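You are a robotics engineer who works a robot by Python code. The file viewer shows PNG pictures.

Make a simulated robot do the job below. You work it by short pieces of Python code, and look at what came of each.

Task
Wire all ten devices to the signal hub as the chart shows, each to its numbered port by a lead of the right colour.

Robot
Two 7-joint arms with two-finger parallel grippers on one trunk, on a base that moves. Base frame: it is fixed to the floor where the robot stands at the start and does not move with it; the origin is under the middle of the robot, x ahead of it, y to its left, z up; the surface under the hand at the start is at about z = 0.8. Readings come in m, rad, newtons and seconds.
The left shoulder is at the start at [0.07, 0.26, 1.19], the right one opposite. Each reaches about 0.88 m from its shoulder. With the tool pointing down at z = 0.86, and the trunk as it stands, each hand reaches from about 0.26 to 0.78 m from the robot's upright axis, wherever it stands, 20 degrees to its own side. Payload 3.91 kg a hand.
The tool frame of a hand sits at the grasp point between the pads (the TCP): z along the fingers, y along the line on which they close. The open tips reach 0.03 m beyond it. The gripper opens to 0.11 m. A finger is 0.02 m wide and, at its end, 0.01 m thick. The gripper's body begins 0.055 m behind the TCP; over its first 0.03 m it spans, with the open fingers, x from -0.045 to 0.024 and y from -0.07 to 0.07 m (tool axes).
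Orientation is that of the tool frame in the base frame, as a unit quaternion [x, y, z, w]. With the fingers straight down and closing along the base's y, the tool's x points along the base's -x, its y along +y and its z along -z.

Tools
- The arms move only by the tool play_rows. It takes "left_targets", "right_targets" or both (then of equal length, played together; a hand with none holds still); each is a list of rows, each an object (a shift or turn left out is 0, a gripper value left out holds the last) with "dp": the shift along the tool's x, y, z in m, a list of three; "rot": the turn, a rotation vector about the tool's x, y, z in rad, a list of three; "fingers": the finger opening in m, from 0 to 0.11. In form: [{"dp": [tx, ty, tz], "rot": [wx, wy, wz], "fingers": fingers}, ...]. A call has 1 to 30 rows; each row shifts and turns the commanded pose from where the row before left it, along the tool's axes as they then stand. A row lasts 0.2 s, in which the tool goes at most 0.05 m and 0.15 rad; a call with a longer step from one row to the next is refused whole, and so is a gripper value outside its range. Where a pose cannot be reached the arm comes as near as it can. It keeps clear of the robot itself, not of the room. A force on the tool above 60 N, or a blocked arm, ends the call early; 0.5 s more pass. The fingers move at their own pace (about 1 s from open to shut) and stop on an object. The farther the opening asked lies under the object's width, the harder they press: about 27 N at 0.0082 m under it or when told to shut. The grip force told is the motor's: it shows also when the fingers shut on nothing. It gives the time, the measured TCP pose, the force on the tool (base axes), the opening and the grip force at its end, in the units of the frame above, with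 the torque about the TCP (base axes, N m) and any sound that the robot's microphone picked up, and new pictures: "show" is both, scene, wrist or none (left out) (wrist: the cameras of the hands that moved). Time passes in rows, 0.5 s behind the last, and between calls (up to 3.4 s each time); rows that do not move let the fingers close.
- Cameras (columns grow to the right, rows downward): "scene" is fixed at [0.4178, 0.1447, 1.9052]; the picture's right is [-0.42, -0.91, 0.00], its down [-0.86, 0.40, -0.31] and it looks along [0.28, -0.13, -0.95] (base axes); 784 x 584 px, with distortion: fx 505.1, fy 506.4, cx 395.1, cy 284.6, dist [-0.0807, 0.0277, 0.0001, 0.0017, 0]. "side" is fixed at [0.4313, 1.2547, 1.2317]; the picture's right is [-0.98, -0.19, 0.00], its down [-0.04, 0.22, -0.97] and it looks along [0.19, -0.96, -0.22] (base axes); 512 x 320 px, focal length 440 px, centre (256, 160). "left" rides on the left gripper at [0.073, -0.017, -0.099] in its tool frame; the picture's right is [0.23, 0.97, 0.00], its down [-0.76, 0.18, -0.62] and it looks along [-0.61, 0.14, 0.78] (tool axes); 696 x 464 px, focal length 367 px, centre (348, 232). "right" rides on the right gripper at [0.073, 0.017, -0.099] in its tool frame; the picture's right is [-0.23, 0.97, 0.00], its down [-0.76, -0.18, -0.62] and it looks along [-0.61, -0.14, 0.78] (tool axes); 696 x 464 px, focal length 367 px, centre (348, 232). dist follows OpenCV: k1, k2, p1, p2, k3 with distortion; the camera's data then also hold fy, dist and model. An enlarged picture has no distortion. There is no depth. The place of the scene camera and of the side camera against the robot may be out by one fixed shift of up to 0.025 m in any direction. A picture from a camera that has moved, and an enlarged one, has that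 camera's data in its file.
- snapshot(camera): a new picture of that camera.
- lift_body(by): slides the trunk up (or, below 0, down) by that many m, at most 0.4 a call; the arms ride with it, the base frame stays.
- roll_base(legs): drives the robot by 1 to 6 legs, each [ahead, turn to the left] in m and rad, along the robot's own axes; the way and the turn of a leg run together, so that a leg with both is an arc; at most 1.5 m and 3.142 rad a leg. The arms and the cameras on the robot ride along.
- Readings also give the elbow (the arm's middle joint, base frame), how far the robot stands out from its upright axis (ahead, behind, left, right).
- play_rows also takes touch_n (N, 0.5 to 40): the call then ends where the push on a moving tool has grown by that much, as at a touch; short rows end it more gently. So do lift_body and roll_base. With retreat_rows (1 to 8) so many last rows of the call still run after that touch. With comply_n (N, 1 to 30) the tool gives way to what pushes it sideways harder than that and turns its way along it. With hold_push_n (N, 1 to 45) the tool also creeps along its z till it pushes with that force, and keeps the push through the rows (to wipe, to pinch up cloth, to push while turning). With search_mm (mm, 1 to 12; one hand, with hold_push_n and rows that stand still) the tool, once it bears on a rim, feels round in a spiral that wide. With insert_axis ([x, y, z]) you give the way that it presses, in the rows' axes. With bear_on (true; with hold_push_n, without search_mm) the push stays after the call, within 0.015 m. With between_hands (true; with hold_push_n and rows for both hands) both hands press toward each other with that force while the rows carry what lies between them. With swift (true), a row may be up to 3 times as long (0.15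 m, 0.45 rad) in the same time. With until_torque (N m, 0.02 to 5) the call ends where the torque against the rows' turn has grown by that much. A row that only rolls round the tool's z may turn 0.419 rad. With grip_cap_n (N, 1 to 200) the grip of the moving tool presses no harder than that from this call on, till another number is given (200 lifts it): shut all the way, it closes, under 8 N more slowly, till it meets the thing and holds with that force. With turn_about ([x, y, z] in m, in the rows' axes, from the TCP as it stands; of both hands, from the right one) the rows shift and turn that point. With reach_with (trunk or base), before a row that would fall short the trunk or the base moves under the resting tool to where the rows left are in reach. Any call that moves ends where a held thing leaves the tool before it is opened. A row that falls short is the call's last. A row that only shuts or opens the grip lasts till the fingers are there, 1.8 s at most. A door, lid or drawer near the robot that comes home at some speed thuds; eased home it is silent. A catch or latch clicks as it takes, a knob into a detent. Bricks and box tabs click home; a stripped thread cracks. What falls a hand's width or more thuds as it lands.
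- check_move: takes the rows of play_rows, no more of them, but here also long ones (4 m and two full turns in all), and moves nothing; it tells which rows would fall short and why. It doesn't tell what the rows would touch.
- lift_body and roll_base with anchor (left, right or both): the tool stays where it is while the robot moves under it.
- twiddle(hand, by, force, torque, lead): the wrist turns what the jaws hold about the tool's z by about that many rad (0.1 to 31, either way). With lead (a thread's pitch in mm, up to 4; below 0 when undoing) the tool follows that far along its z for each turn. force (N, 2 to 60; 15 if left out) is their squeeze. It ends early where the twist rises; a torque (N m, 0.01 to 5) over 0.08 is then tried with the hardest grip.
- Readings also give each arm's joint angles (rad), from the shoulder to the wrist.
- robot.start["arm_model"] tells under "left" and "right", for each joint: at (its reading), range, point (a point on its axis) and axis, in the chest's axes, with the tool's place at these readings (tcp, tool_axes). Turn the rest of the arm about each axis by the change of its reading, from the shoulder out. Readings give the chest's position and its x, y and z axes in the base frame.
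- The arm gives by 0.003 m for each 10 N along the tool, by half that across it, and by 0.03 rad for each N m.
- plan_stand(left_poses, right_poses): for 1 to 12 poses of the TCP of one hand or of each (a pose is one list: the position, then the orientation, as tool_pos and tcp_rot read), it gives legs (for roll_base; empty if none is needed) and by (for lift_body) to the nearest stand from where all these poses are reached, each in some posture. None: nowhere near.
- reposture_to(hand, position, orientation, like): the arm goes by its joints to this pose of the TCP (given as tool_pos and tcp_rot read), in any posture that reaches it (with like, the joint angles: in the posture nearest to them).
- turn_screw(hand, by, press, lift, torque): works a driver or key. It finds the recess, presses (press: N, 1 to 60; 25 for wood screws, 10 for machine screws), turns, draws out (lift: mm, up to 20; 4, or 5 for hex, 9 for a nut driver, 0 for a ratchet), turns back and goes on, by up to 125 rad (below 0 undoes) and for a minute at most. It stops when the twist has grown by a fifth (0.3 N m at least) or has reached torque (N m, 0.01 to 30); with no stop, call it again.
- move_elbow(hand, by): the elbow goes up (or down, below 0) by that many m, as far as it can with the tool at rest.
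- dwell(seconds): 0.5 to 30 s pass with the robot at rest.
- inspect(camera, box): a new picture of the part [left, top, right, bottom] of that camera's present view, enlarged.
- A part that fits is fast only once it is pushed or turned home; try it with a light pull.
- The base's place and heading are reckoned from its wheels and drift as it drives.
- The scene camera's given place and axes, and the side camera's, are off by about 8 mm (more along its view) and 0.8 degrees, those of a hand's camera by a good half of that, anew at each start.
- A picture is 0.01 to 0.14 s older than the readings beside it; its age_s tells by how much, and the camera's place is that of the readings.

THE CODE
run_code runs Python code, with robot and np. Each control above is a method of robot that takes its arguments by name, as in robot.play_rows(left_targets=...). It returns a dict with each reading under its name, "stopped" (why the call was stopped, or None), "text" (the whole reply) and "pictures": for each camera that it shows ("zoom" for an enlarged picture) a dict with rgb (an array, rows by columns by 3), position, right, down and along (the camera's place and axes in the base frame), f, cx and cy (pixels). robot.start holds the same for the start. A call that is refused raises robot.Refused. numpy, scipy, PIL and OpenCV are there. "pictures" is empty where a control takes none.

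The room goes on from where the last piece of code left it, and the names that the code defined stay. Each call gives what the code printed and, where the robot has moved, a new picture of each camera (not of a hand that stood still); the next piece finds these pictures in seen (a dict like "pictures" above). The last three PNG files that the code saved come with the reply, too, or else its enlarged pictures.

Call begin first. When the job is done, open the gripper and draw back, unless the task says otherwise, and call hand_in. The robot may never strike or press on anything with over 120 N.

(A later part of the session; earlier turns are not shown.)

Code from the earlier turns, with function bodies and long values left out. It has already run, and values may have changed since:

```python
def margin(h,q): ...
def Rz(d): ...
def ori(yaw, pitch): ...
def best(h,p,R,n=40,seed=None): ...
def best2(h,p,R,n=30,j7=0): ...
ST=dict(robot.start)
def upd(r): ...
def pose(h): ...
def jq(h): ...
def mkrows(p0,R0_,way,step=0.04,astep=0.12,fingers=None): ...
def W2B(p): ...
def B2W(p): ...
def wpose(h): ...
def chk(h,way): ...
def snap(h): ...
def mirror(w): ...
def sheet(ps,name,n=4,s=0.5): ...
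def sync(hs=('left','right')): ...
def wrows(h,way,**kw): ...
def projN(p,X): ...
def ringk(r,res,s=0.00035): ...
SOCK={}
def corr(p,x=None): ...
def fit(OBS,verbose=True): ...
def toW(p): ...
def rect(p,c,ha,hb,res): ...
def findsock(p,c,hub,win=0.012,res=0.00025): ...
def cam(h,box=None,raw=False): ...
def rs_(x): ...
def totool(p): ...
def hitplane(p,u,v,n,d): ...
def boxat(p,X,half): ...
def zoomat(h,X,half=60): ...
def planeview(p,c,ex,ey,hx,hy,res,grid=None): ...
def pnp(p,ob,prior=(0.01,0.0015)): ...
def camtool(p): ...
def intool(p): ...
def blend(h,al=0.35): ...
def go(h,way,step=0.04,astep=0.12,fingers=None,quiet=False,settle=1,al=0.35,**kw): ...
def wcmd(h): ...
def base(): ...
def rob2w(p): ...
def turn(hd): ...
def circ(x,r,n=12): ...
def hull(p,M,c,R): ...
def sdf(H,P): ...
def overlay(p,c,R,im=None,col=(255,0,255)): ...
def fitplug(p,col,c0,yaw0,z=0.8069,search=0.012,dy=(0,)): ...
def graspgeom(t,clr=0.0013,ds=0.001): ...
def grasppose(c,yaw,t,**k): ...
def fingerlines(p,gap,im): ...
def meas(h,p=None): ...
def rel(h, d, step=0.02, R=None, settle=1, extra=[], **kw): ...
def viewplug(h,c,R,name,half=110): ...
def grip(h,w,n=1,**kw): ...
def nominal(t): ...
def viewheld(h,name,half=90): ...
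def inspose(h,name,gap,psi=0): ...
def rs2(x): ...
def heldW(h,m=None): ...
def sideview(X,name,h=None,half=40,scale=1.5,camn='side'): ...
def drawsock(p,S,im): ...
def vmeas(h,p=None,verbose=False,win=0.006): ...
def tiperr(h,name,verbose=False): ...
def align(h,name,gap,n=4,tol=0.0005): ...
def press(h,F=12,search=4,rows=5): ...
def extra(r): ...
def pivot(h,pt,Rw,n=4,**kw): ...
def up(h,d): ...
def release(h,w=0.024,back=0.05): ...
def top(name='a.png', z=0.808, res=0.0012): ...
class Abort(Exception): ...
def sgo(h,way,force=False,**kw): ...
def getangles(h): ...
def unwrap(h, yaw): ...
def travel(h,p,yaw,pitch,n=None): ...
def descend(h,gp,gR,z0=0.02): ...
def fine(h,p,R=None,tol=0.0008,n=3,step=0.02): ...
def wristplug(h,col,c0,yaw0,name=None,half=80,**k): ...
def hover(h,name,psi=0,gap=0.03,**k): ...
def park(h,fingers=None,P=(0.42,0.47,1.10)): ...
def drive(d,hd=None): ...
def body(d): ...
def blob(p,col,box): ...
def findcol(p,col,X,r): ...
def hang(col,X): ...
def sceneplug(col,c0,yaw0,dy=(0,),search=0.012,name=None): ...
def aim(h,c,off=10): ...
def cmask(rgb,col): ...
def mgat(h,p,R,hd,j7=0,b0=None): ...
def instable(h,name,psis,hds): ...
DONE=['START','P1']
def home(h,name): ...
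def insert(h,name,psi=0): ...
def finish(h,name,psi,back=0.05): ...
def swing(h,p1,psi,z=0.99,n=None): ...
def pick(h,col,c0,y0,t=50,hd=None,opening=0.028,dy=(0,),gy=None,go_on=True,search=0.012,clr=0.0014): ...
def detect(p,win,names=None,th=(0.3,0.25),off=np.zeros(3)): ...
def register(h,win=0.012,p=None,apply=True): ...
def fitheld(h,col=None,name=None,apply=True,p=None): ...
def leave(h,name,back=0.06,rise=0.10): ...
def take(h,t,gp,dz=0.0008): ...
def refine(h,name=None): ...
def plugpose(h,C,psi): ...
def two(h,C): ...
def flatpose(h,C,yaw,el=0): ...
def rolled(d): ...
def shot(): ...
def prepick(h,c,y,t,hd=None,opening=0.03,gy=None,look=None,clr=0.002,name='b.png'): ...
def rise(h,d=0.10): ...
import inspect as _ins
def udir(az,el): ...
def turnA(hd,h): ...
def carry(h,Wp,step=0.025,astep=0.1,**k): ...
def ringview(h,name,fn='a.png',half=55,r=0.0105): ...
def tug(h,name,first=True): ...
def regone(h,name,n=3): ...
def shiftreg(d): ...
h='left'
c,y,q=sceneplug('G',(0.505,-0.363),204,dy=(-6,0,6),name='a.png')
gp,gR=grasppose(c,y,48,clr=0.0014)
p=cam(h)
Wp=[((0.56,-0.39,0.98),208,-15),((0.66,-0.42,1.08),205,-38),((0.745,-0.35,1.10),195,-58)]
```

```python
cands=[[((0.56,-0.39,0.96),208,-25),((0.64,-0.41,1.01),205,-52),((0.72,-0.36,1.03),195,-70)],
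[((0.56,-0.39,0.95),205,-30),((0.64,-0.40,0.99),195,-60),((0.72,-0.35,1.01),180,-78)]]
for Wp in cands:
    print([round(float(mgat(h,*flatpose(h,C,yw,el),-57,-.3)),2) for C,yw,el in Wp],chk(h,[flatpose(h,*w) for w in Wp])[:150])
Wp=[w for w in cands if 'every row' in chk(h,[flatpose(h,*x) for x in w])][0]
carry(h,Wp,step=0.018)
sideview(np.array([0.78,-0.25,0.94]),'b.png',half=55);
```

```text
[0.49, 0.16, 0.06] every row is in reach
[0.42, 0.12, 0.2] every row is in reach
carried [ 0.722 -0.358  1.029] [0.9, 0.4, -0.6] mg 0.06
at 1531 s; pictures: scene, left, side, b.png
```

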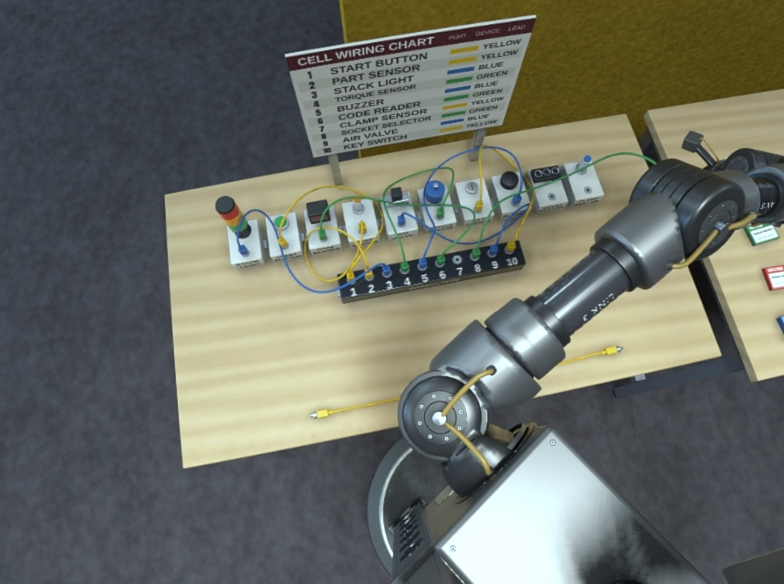

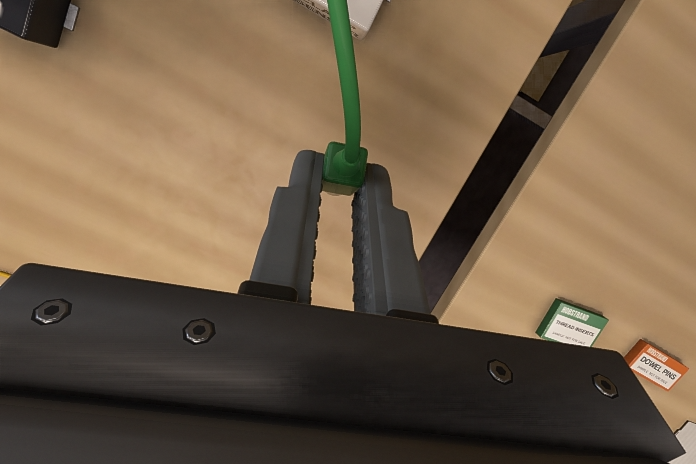

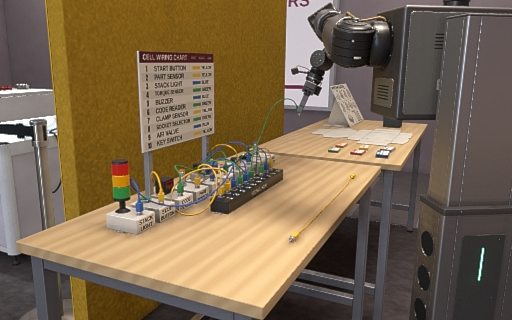

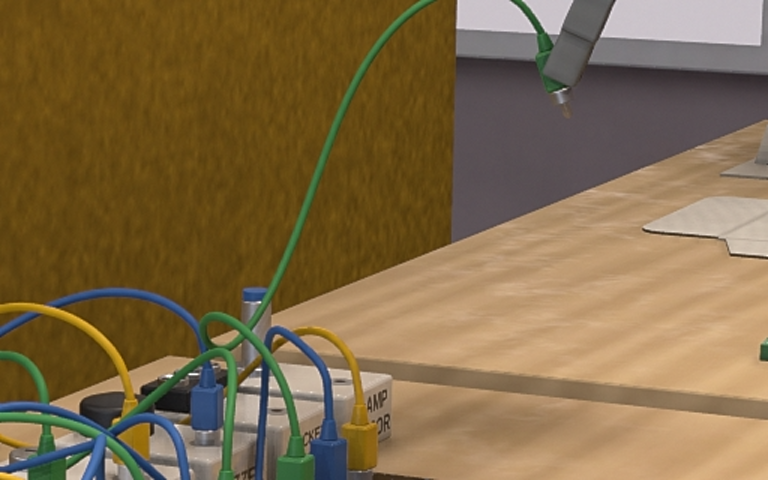

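```python
instable(h,'SELECT',[-10,-5,0,10],[-57,-50])
carry(h,[((0.77,-0.29,1.02),183,-78)],step=0.018)
sgo(h,[plugpose(h,(0.785,-0.235,0.97),-5)],step=0.018,astep=0.08)
register(h,win=0.010)
refine(h,'a.png')
print(margin(h,jq(h)),B2W(ST['left_elbow']))
sideview(np.array([0.82,-0.2,0.94]),'b.png',h,half=45);
```

```text
SELECT hd [-57, -50]
 psi -10 [0.37, 0.33]
 psi -5 [0.39, 0.55]
 psi 0 [0.39, 0.44]
 psi 10 [0.3, 0.26]
carried [ 0.769 -0.29   1.019] [0.2, 0.0, -0.2] mg 0.19
register ['SELECT', 'CLAMP'] shift mm [-0.3  0.8 -0.1] yaw -0.16 px 0.01 
held fit dy 0.30 dz -1.76 pitch -1.6 scores 0.50 0.46 
0.14963000000000015 [ 0.6707 -0.0752  1.3476]
at 1534 s; pictures: scene, left, side, a.png, b.png
```

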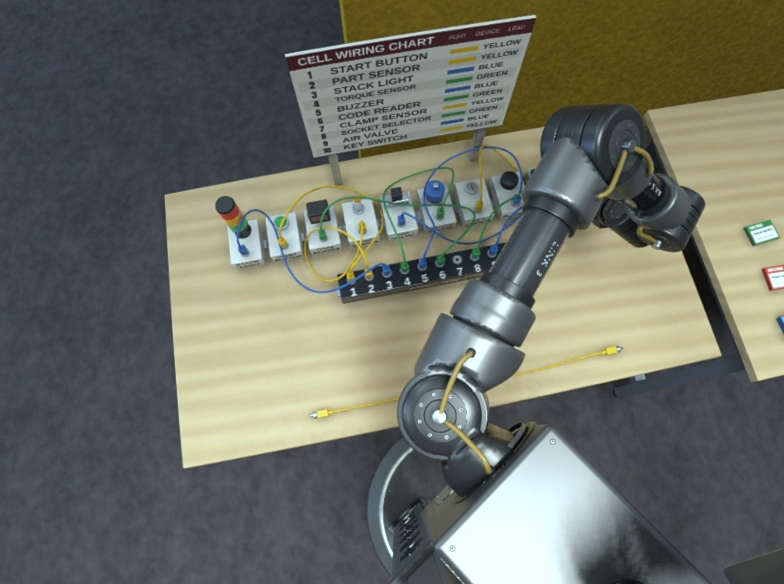

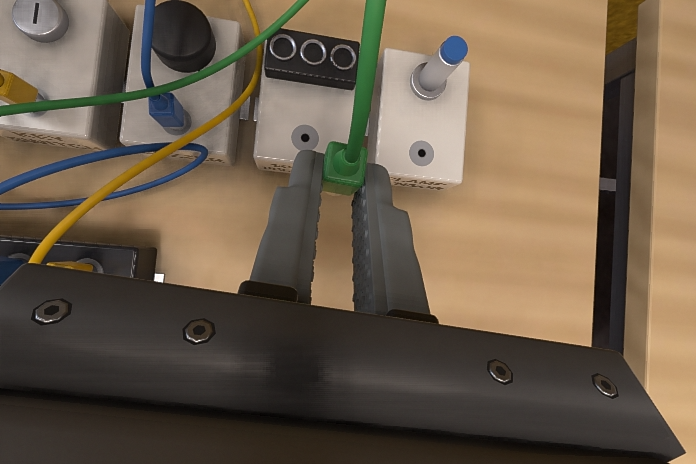

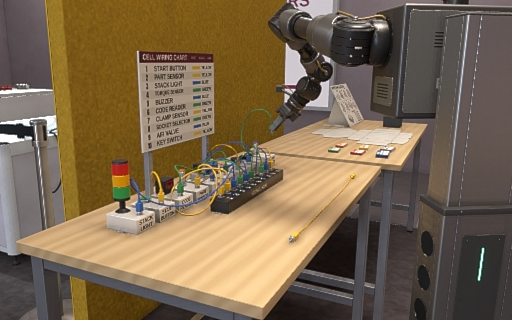

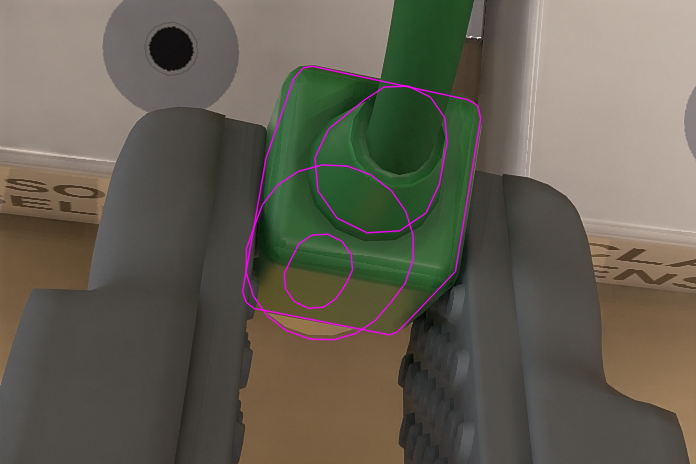

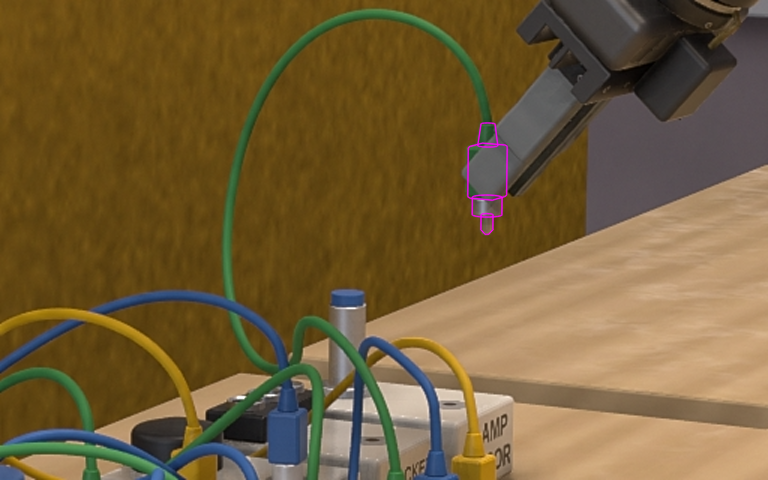

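```python
hover(h,'SELECT',-5,0.06)
ip,iR=inspose(h,'SELECT',0.013,-5)
r=go(h,[(ip,iR)],step=0.008,touch_n=4);print(r['stopped'])
print(tiperr(h,'SELECT',True),jq(h))
sideview(heldW(h)[0],'b.png',h,half=28);
```

```text
left at [ 0.814  -0.2235  0.8977] err mm [ 1.1 -0.5 -1. ] deg 0.3 mg 0.27 F [0.4, -0.8, 0.1] gap 0.014
None
vmeas ['CLAMP'] [ 0.8 -0.8  0.1] [-0. -0.  0.]
(array([-0.0001, -0.0021,  0.0118]), array([ 0.0048, -0.0033, -1.    ])) [ 1.548  0.473 -2.199  1.391 -1.194 -0.618  0.386]
at 1538 s; pictures: scene, left, side, b.png
```

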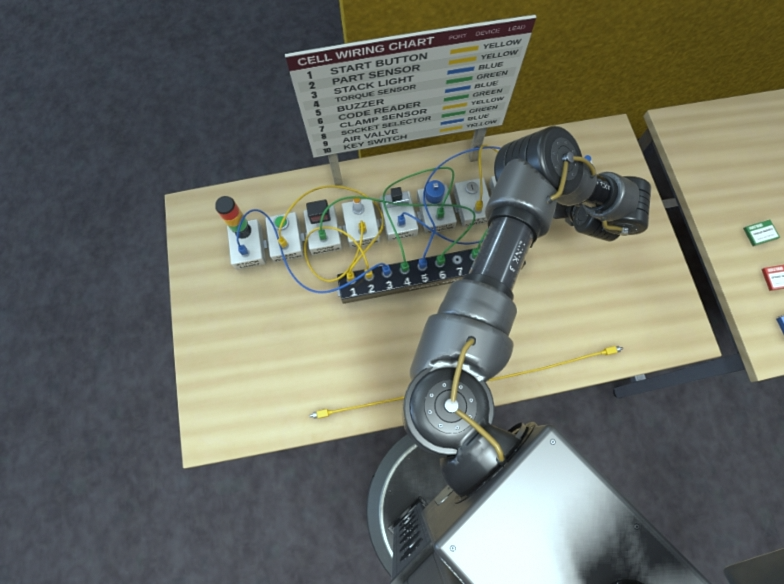

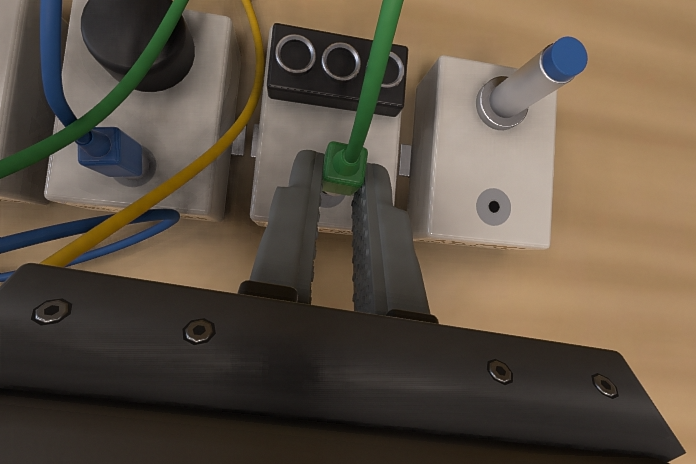

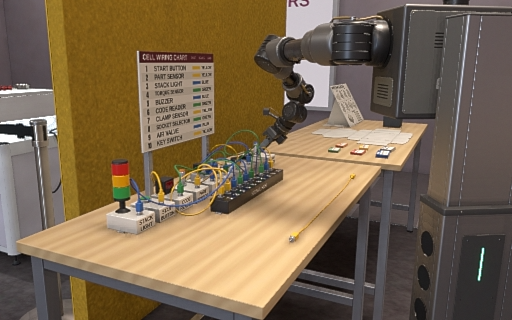

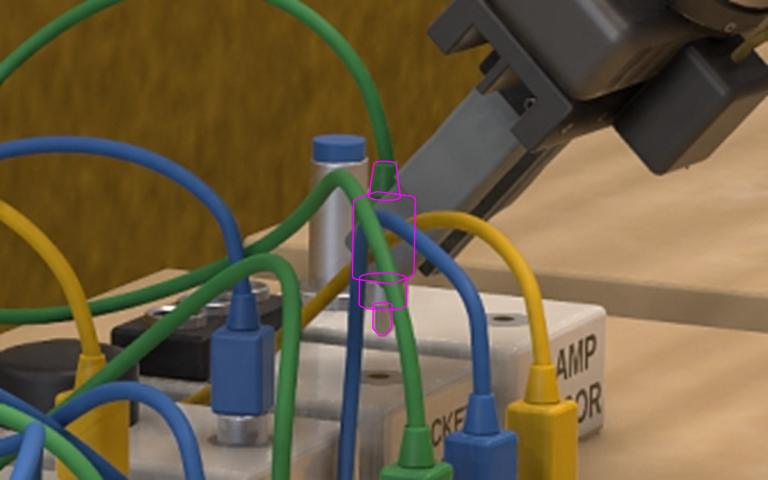

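```python
ok,e=insert(h,'SELECT',-5)
assert ok
leave(h,'SELECT',back=0.06,rise=0.12)
p0,R_=wcmd(h)
sgo(h,[(np.array([0.70,-0.15,1.10]),ori(165,-25))],step=0.04)
turn(-20);park(h);turn(5);top();print(DONE)
```

```text
vmeas ['CLAMP'] [ 0.8 -0.8  0.1] [-0. -0.  0.]
tip-sock mm [ 0.38 -0.54  4.64] axis [ 0.004 -0.003 -1.   ]
pre-push [ 0.5 -1.2 -5.8] [ 0.014 -0.003 -1.   ] [0.6, 1.2, 8.0] 
push 16 [  0.6  -0.9 -10.5] [ 0.02  -0.005 -1.   ] [1.1, 1.3, 14.9] heard: snap
tug [1.92, -0.53, -3.88] tip [ 0.2 -0.1 -9.3] 
released 0.024 [0.4, 0.2, 0.5] 
clear [-0.6, -0.4, 0.1] 
base (array([0.1376, 0.0994]), np.float64(-20.107007661206914))
base (array([0.1342, 0.0961]), np.float64(4.129107072826903))
['START', 'P1', 'P9', 'AIR', 'PART', 'P2', 'CODE', 'P6', 'P3', 'STACK', 'P4', 'TORQUE', 'P5', 'BUZZER', 'P10', 'KEY', 'P8', 'SELECT']
at 1564 s; pictures: scene, right, left, side, a.png
```

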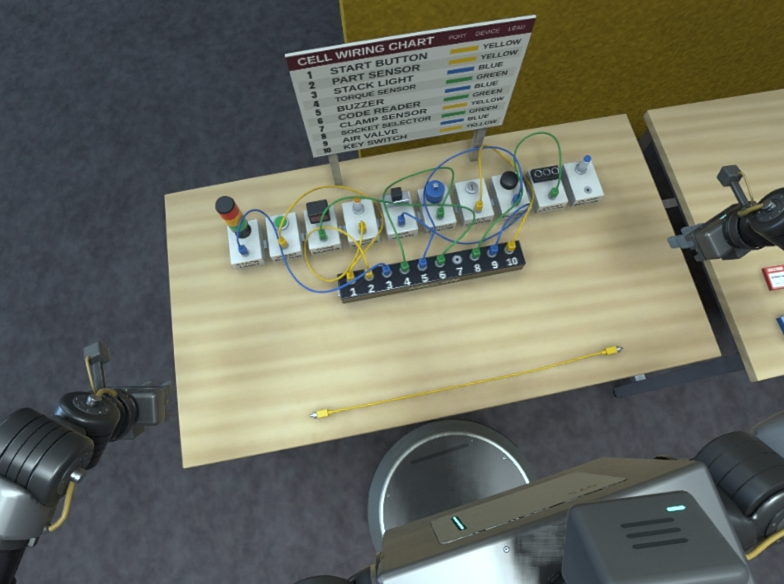

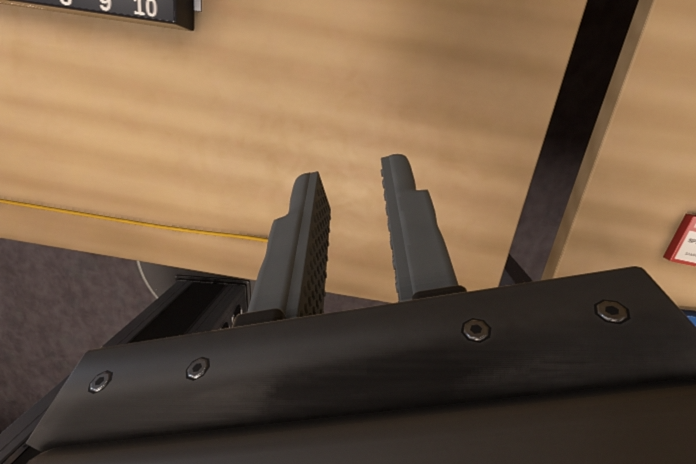

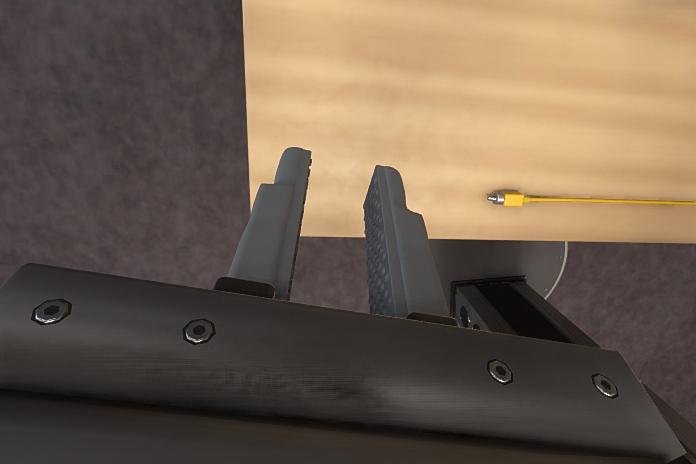

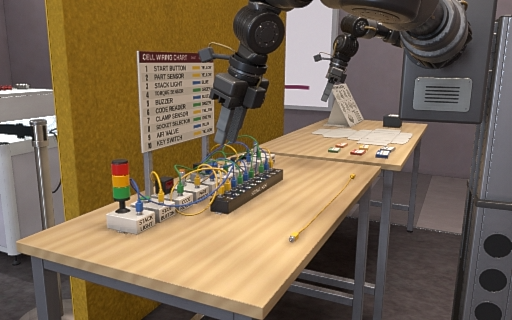

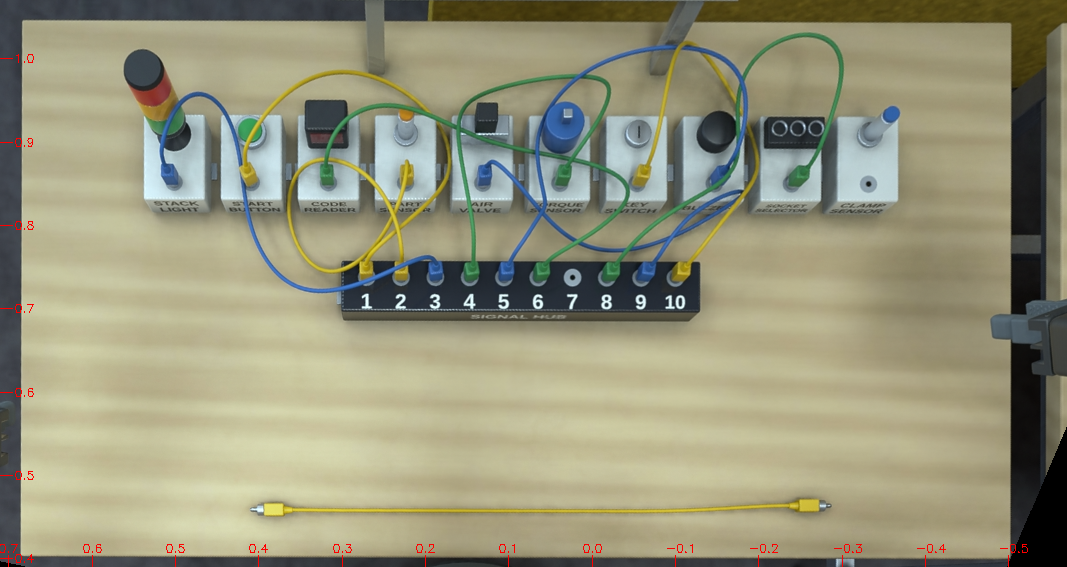

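```python
src=_ins.getsource(register).replace('def register(h,win=0.012,p=None,apply=True)','def register(h,win=0.012,p=None,apply=True,tol=0.005)').replace('np.linalg.norm(d-D[k])<0.005','np.linalg.norm(d-D[k])<tol')
exec(src)
h='left'
c,y,q=sceneplug('Y',(0.463,-0.26),-89,name='a.png');print(c,y,q)
gp,gR=grasppose(c,y,50,clr=0.0014)
print([round(float(mgat(h,gp,gR,hd,-.3)),2) for hd in(-60,-53,-45)])
turn(-53)
sgo(h,travel(h,np.array([0.71,-0.17,1.09]),170,-30),fingers=0.028,step=0.05,astep=0.15)
assert register(h,win=0.018,tol=0.012) is not None
register(h,win=0.006);sync()
sgo(h,travel(h,gp+[0,0,0.2],y,40)+[(gp+[0,0,0.08],gR),(gp+[0,0,0.025],gR)],step=0.04,astep=0.13)
descend(h,gp,gR);viewplug(h,c,Rz(y),'b.png')
print('elbow',B2W(ST['left_elbow']))
```

```text
[ 0.4637 -0.258   0.8076] -89.92385294671269 0.9680155662505058
[0.51, 0.58, 0.69]
base (array([0.1319, 0.1056]), np.float64(-51.734277952428364))
register ['P7', 'CLAMP'] shift mm [-0.1  1.8 -0.2] yaw 0.38 px 0.00 
register ['P7', 'CLAMP'] shift mm [ 0.  -0.  -0.2] yaw 0.00 px 0.00 
at grasp, err mm [ 0.6 -0.2 -0.6] F [0.0, 0.7, 0.3]
elbow [0.68   0.0898 1.076 ]
at 1579 s; pictures: scene, right, left, side, a.png, b.png
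```

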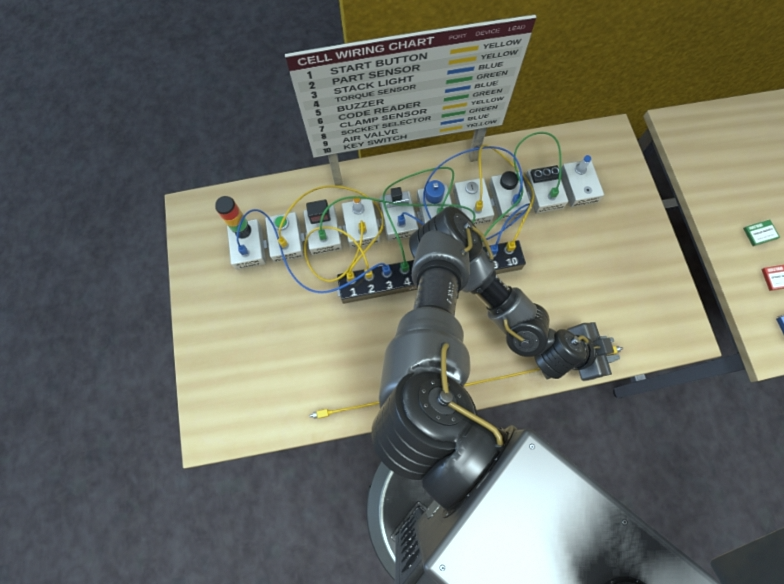

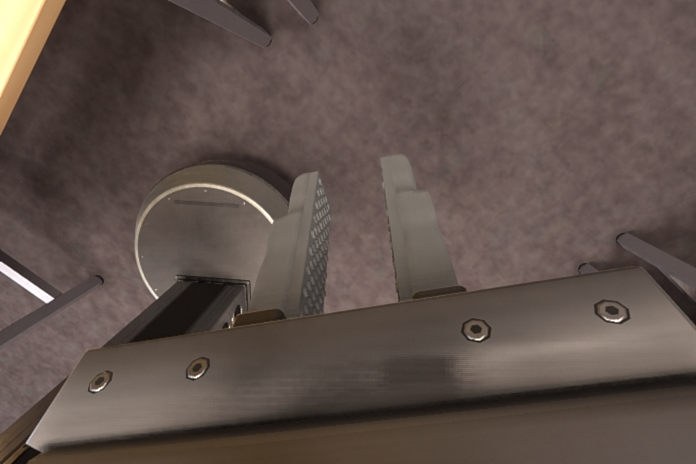

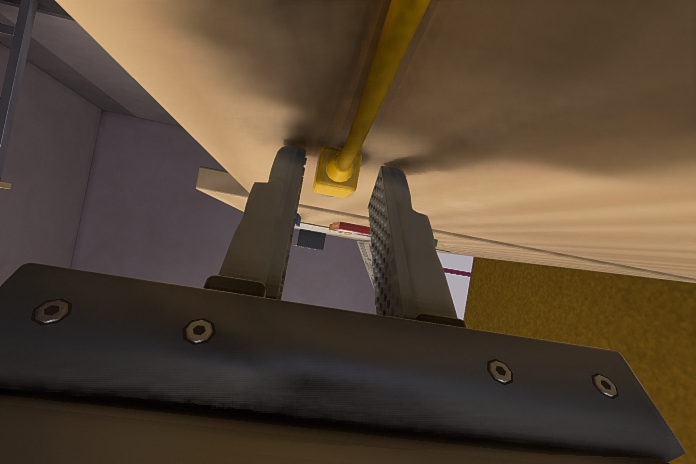

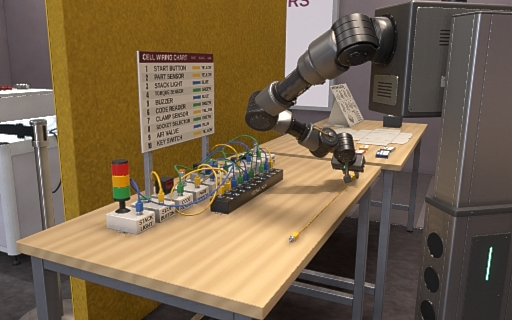

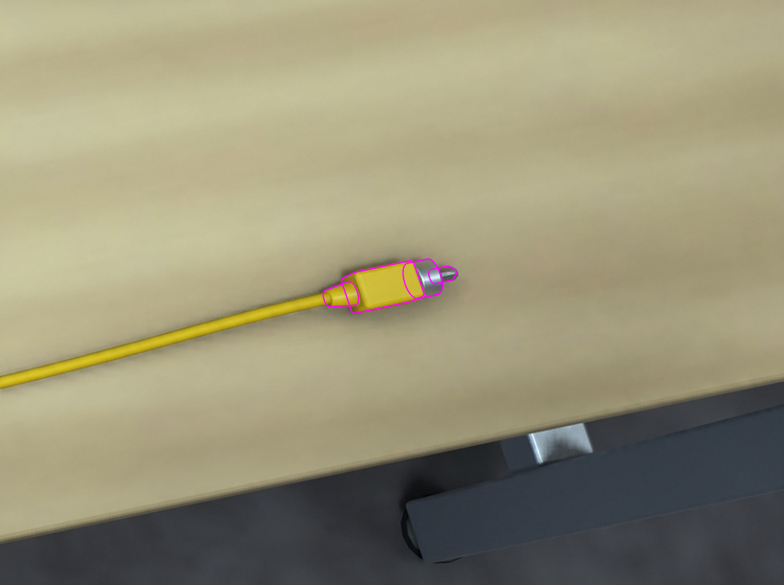

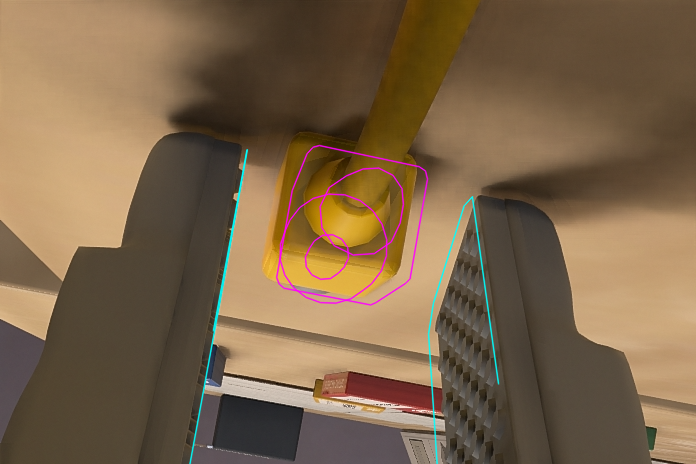

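```python
take(h,50,gp)
Wp=[((0.51,-0.32,0.96),258,-22),((0.61,-0.39,0.97),235,-42),((0.70,-0.41,0.96),200,-68),((0.76,-0.35,0.945),175,-84)]
print(chk(h,[flatpose(h,*w) for w in Wp])[:200])
for w in Wp:
    carry(h,[w],step=0.018);print('elbow',B2W(ST['left_elbow']).round(2))
sgo(h,[plugpose(h,(0.785,-0.308,0.925),-10)],step=0.018,astep=0.08)
register(h,win=0.008)
refine(h,'a.png')
sideview(np.array([0.76,-0.2,0.91]),'b.png',h,half=55);
```

```text
grip 0.0137 27.0 [0.1, 0.8, 0.3]
lifted 0.0137 [-0.5, 1.3, 0.5]
left hand would fall short: row 5, 6, 7, 8 (row 5: joint 3 at its end (1 is at the shoulder); short by 0.02 m and 0.175 rad; another posture of the arm reaches the last pose; with reach_with the robot
carried [ 0.51  -0.319  0.959] [0.2, -0.9, 0.0] mg 0.52
elbow [ 0.69 -0.02  1.27]
carried [ 0.611 -0.391  0.971] [-1.0, 0.1, -0.1] mg 0.31
elbow [ 0.57 -0.12  1.3 ]
CHECK left hand would fall short: row 1, 2 (row 1: joint 3 at its end (1 is at the shoulder); short by 0.02 m and 0.175 rad; the last pose is in reach with the trunk moved by -0.05 m; with reach_with the robot looks for a place from which the rows are in reach)
Traceback (most recent call last):
  File "code175", line 5, in <module>
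    carry(h,[w],step=0.018);print('elbow',B2W(ST['left_elbow']).round(2))
    ~~~~~^^^^^^^^^^^^^^^^^^
  File "code113", line 3, in carry
    r=sgo(h,way,step=step,astep=astep,**k);print('carried',heldW(h,wpose(h))[0].round(3),ST[h+'_force'],'mg %.2f'%margin(h,jq(h)));return r
  File "code31", line 6, in sgo
    if not force: raise Abort('reach')
                  ^^^^^^^^^^^^^^^^^^^^
Abort: reach
at 1586 s; pictures: scene, left, side
```

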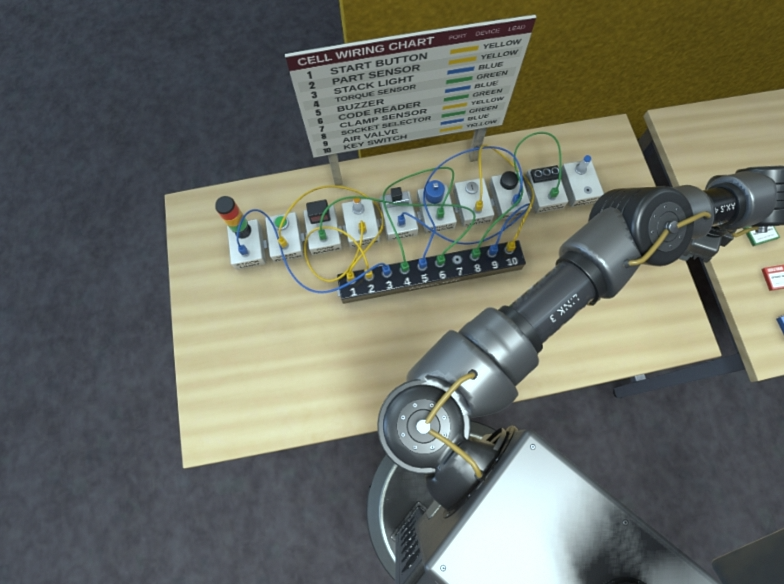

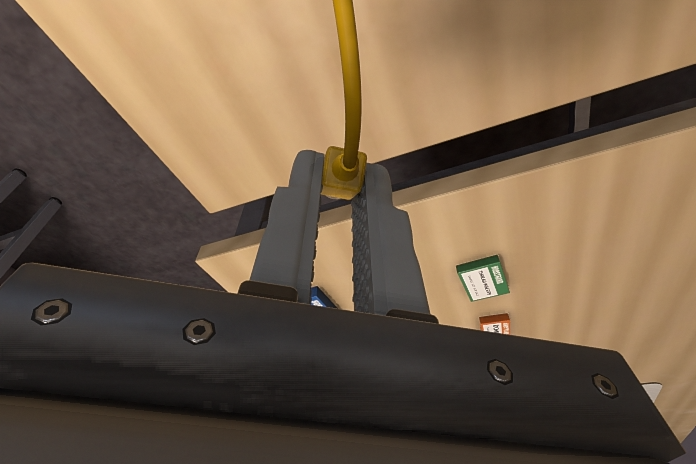

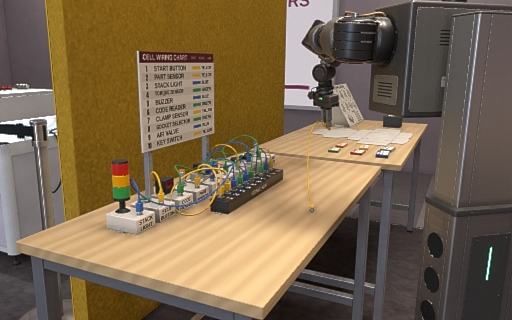

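```python
print(jq(h))
end=plugpose(h,(0.785,-0.308,0.925),-10)
cands=[[((0.66,-0.38,0.95),222,-65),((0.73,-0.34,0.94),195,-82)],
[((0.64,-0.38,0.94),225,-72),((0.72,-0.34,0.935),195,-88)],
[((0.62,-0.37,0.94),200,-55),((0.70,-0.34,0.935),175,-78)],
[((0.62,-0.36,0.94),225,-78),((0.70,-0.32,0.935),190,-88)]]
res=[]
for Wp in cands:
    t=chk(h,[flatpose(h,*w) for w in Wp]+[end]);res.append('every row' in t)
    print([round(float(mgat(h,*flatpose(h,C,yw,el),base()[1],-.3)),2) for C,yw,el in Wp],t[:150])
```

```text
[ 1.665 -0.087 -2.1    0.691 -1.138  0.522  1.178]
[0.16, 0.33] left hand would fall short: row 1, 2, 3, 4, 5 (row 1: joint 3 at its end (1 is at the shoulder); short by 0.006 m and 0.052 rad; another posture of th
[-1.0, 0.31] left hand would fall short: row 1, 2, 3, 4, 5 (row 1: joint 3 at its end (1 is at the shoulder); short by 0.008 m and 0.105 rad; another posture of th
[0.18, 0.23] every row is in reach
[0.1, 0.14] left hand would fall short: row 1, 2, 3, 4 (row 1: joint 3 at its end (1 is at the shoulder); short by 0.007 m and 0.105 rad; another posture of the a
at 1586 s; pictures: scene, side
```

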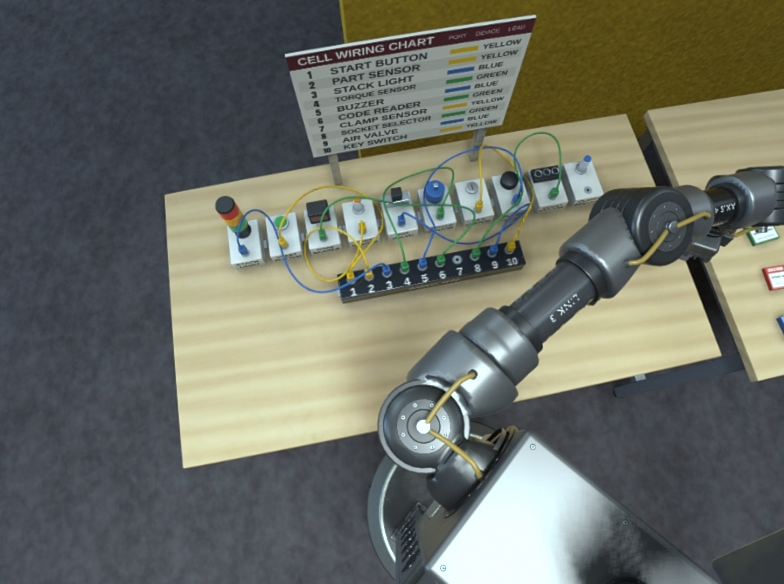

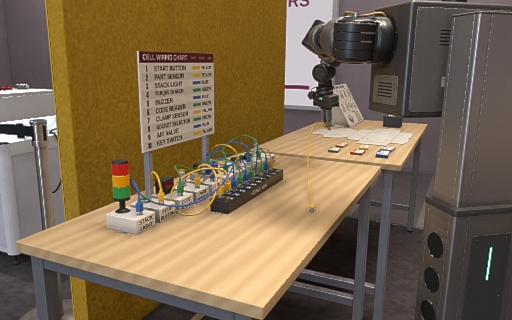

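```python
carry(h,cands[2],step=0.015,astep=0.08)
sgo(h,[end],step=0.015,astep=0.08)
register(h,win=0.008)
refine(h,'a.png')
print(margin(h,jq(h)))
sideview(np.array([0.74,-0.15,0.90]),'b.png',h,half=65);
```

```text
carried [ 0.699 -0.34   0.934] [0.2, 0.0, -0.6] mg 0.28
register: too few {}
held fit dy 0.21 dz -0.08 pitch -3.4 scores 0.42 0.74 
0.32508000000000004
at 1592 s; pictures: scene, left, side, a.png, b.png
```

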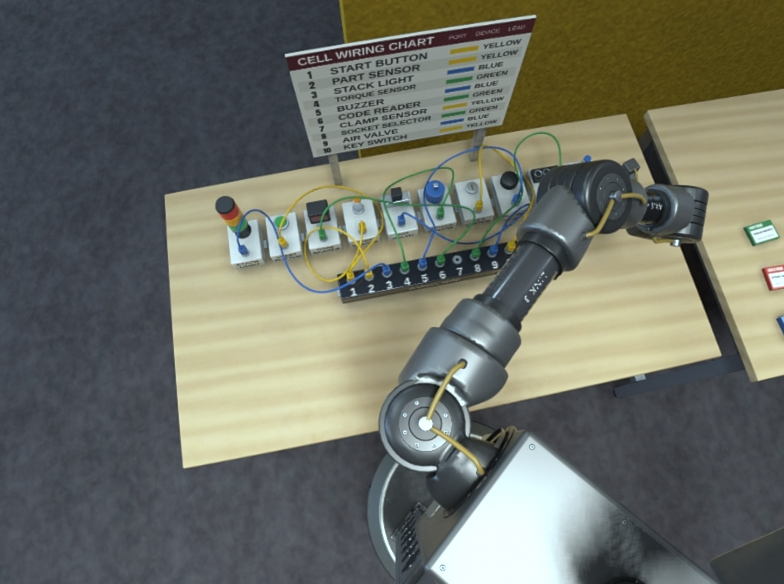

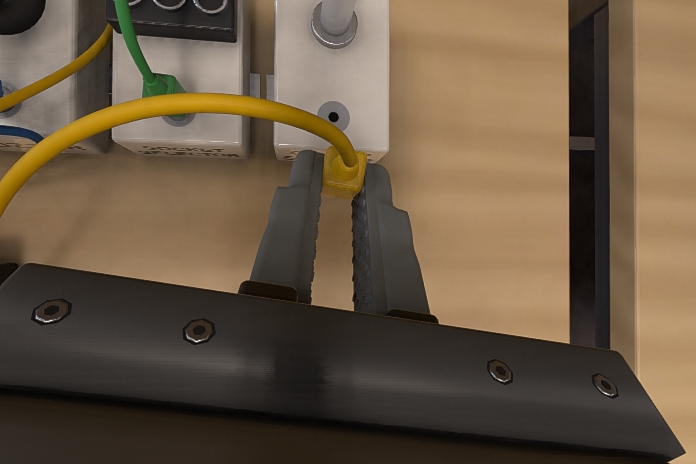

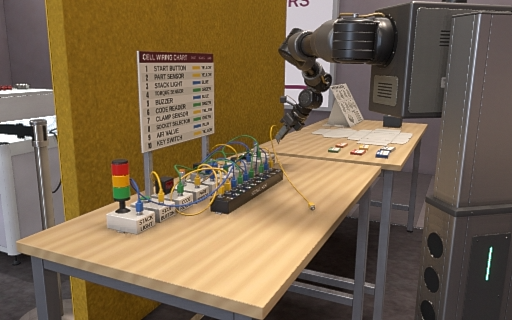

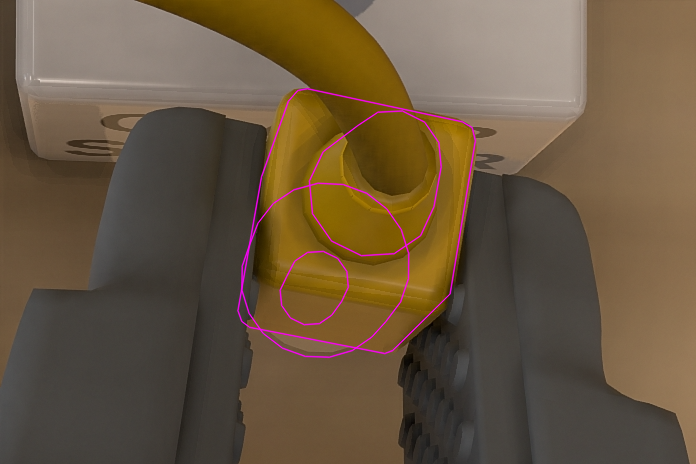

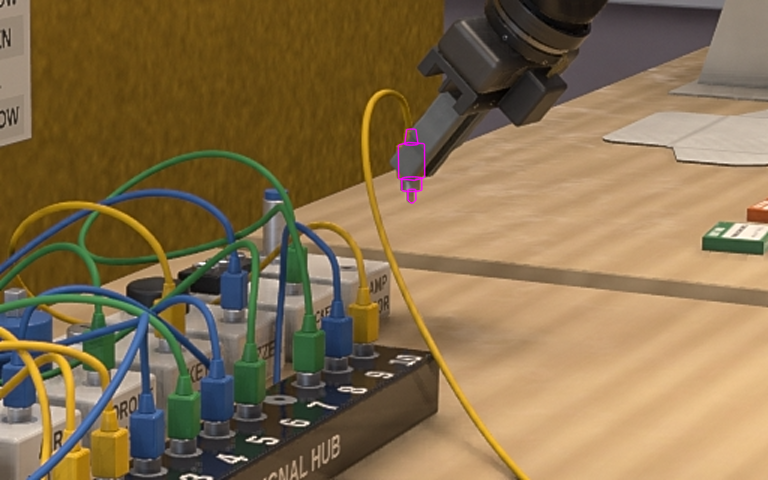

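```python
sgo(h,[plugpose(h,(0.798,-0.292,0.905),-10)],step=0.012,astep=0.08,settle=2)
d=regone(h,'CLAMP',1);print(d*1000)
ringview(h,'CLAMP','a.png',r=0.0099)
```

```text
[ 1.09 -0.05  0.  ] [0.18 0.81 0.4 ] [0.36 0.92]
[1.1846 0.3559 0.2015]
at 1593 s; pictures: scene, left, side, a.png
```

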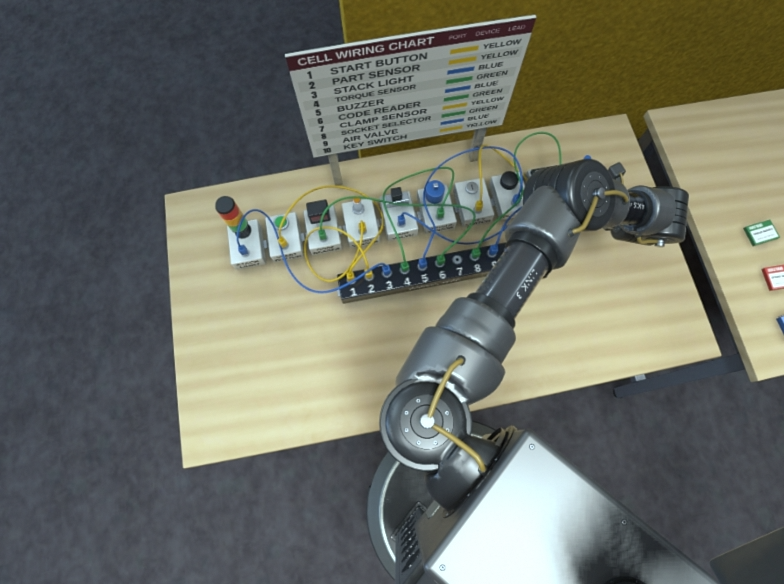

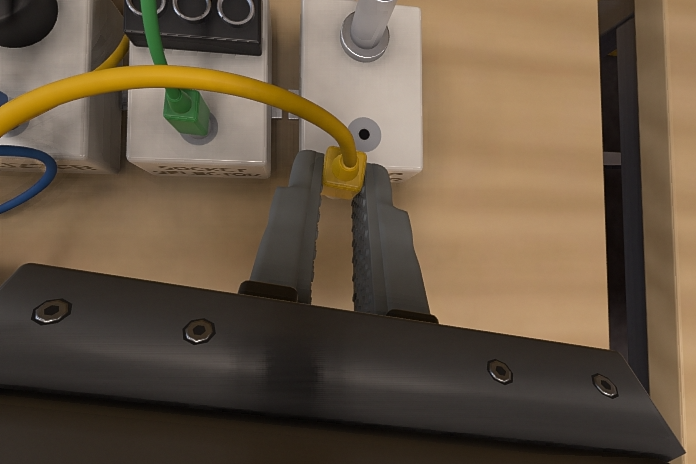

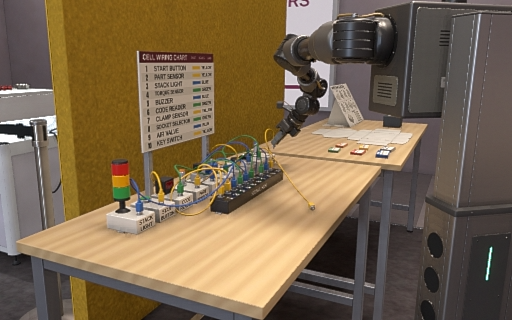

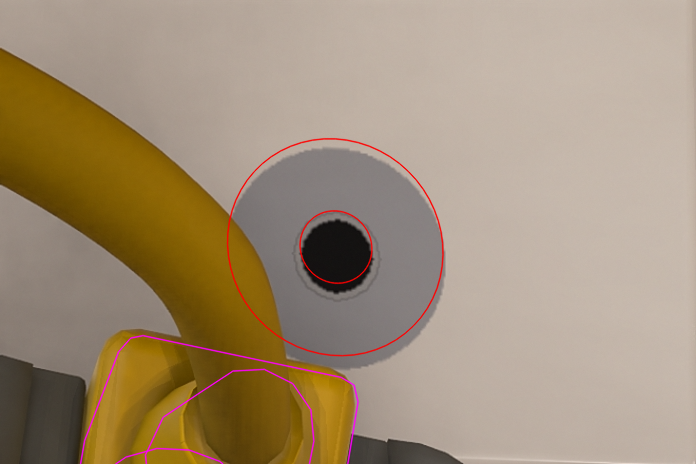

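```python
shiftreg(np.array([0.0008,0.0001,0]))
ip,iR=inspose(h,'CLAMP',0.012,-10)
sgo(h,[(ip+[0,0,0.015],iR),(ip,iR)],step=0.01,astep=0.06)
e=align(h,'CLAMP',0.007)
ringview(h,'CLAMP','a.png',r=0.0099)
sideview(heldW(h)[0],'b.png',h,half=22);print(margin(h,jq(h)))
```

```text
vmeas: no sockets
tip-sock mm [-1.67 -1.19  5.76] axis [ 0.005 -0.002 -1.   ]
0.38063
at 1597 s; pictures: scene, left, side, a.png, b.png
```

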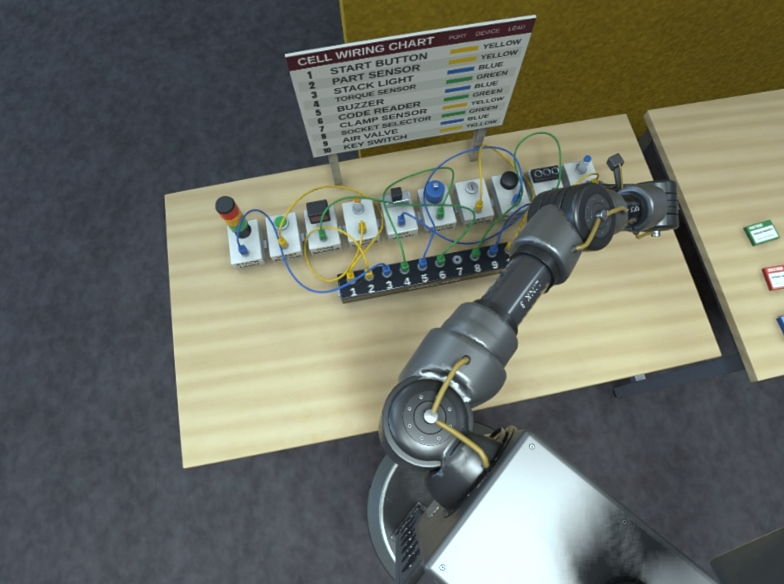

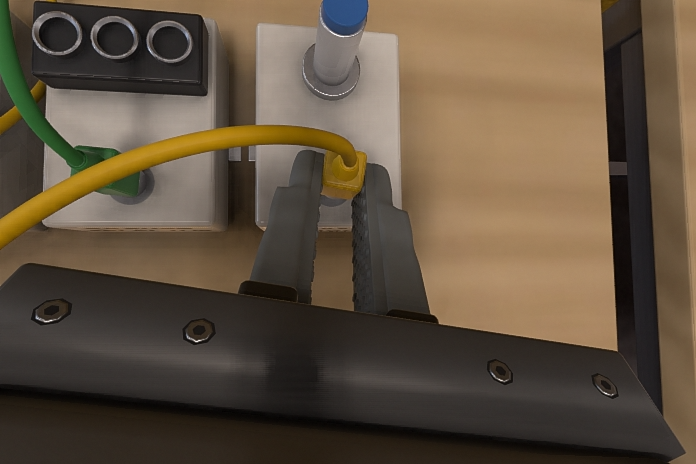

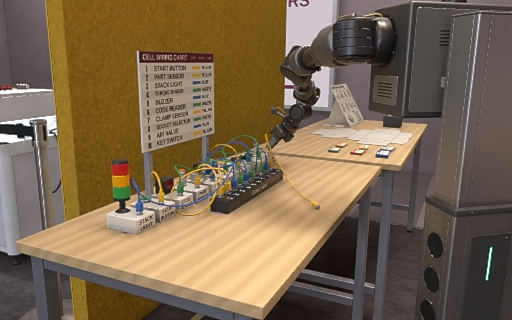

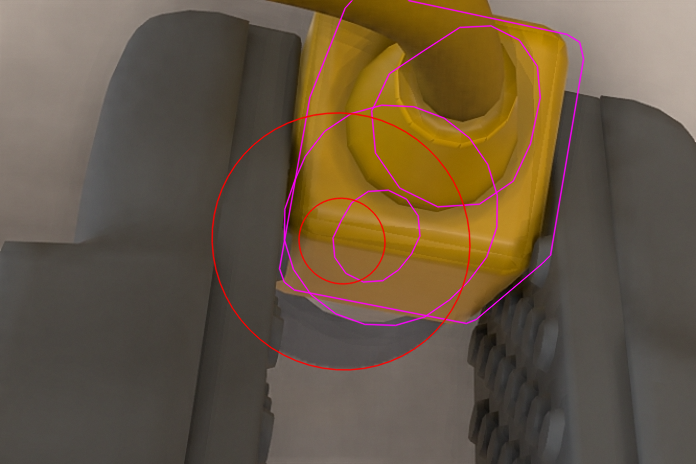

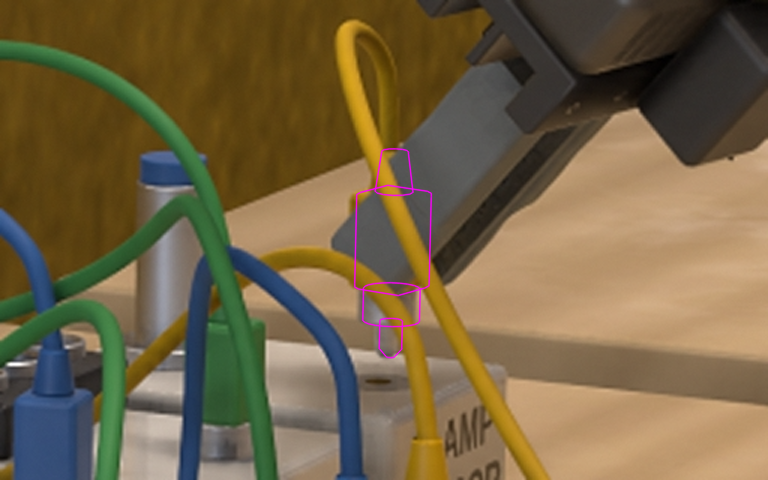

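```python
def nudge(h,d):
    R=wpose(h)[1];r=upd(robot.play_rows(**{h+'_targets':[{'dp':[float(v) for v in R.T@np.array(d)]}]+[{'dp':[0,0,0]}]*3}));sync([h]);return r
nudge(h,[0.0017,0.0003,-0.0015])
print(tiperr(h,'CLAMP'))
ringview(h,'CLAMP','a.png',r=0.0099)
sideview(SOCK['CLAMP']+[0,0,0.015],'b.png',None,half=18);
```

```text
(array([ 0.0005, -0.0003,  0.0052]), array([ 0.0049, -0.0023, -1.    ]))
at 1598 s; pictures: scene, side, a.png, b.png
```

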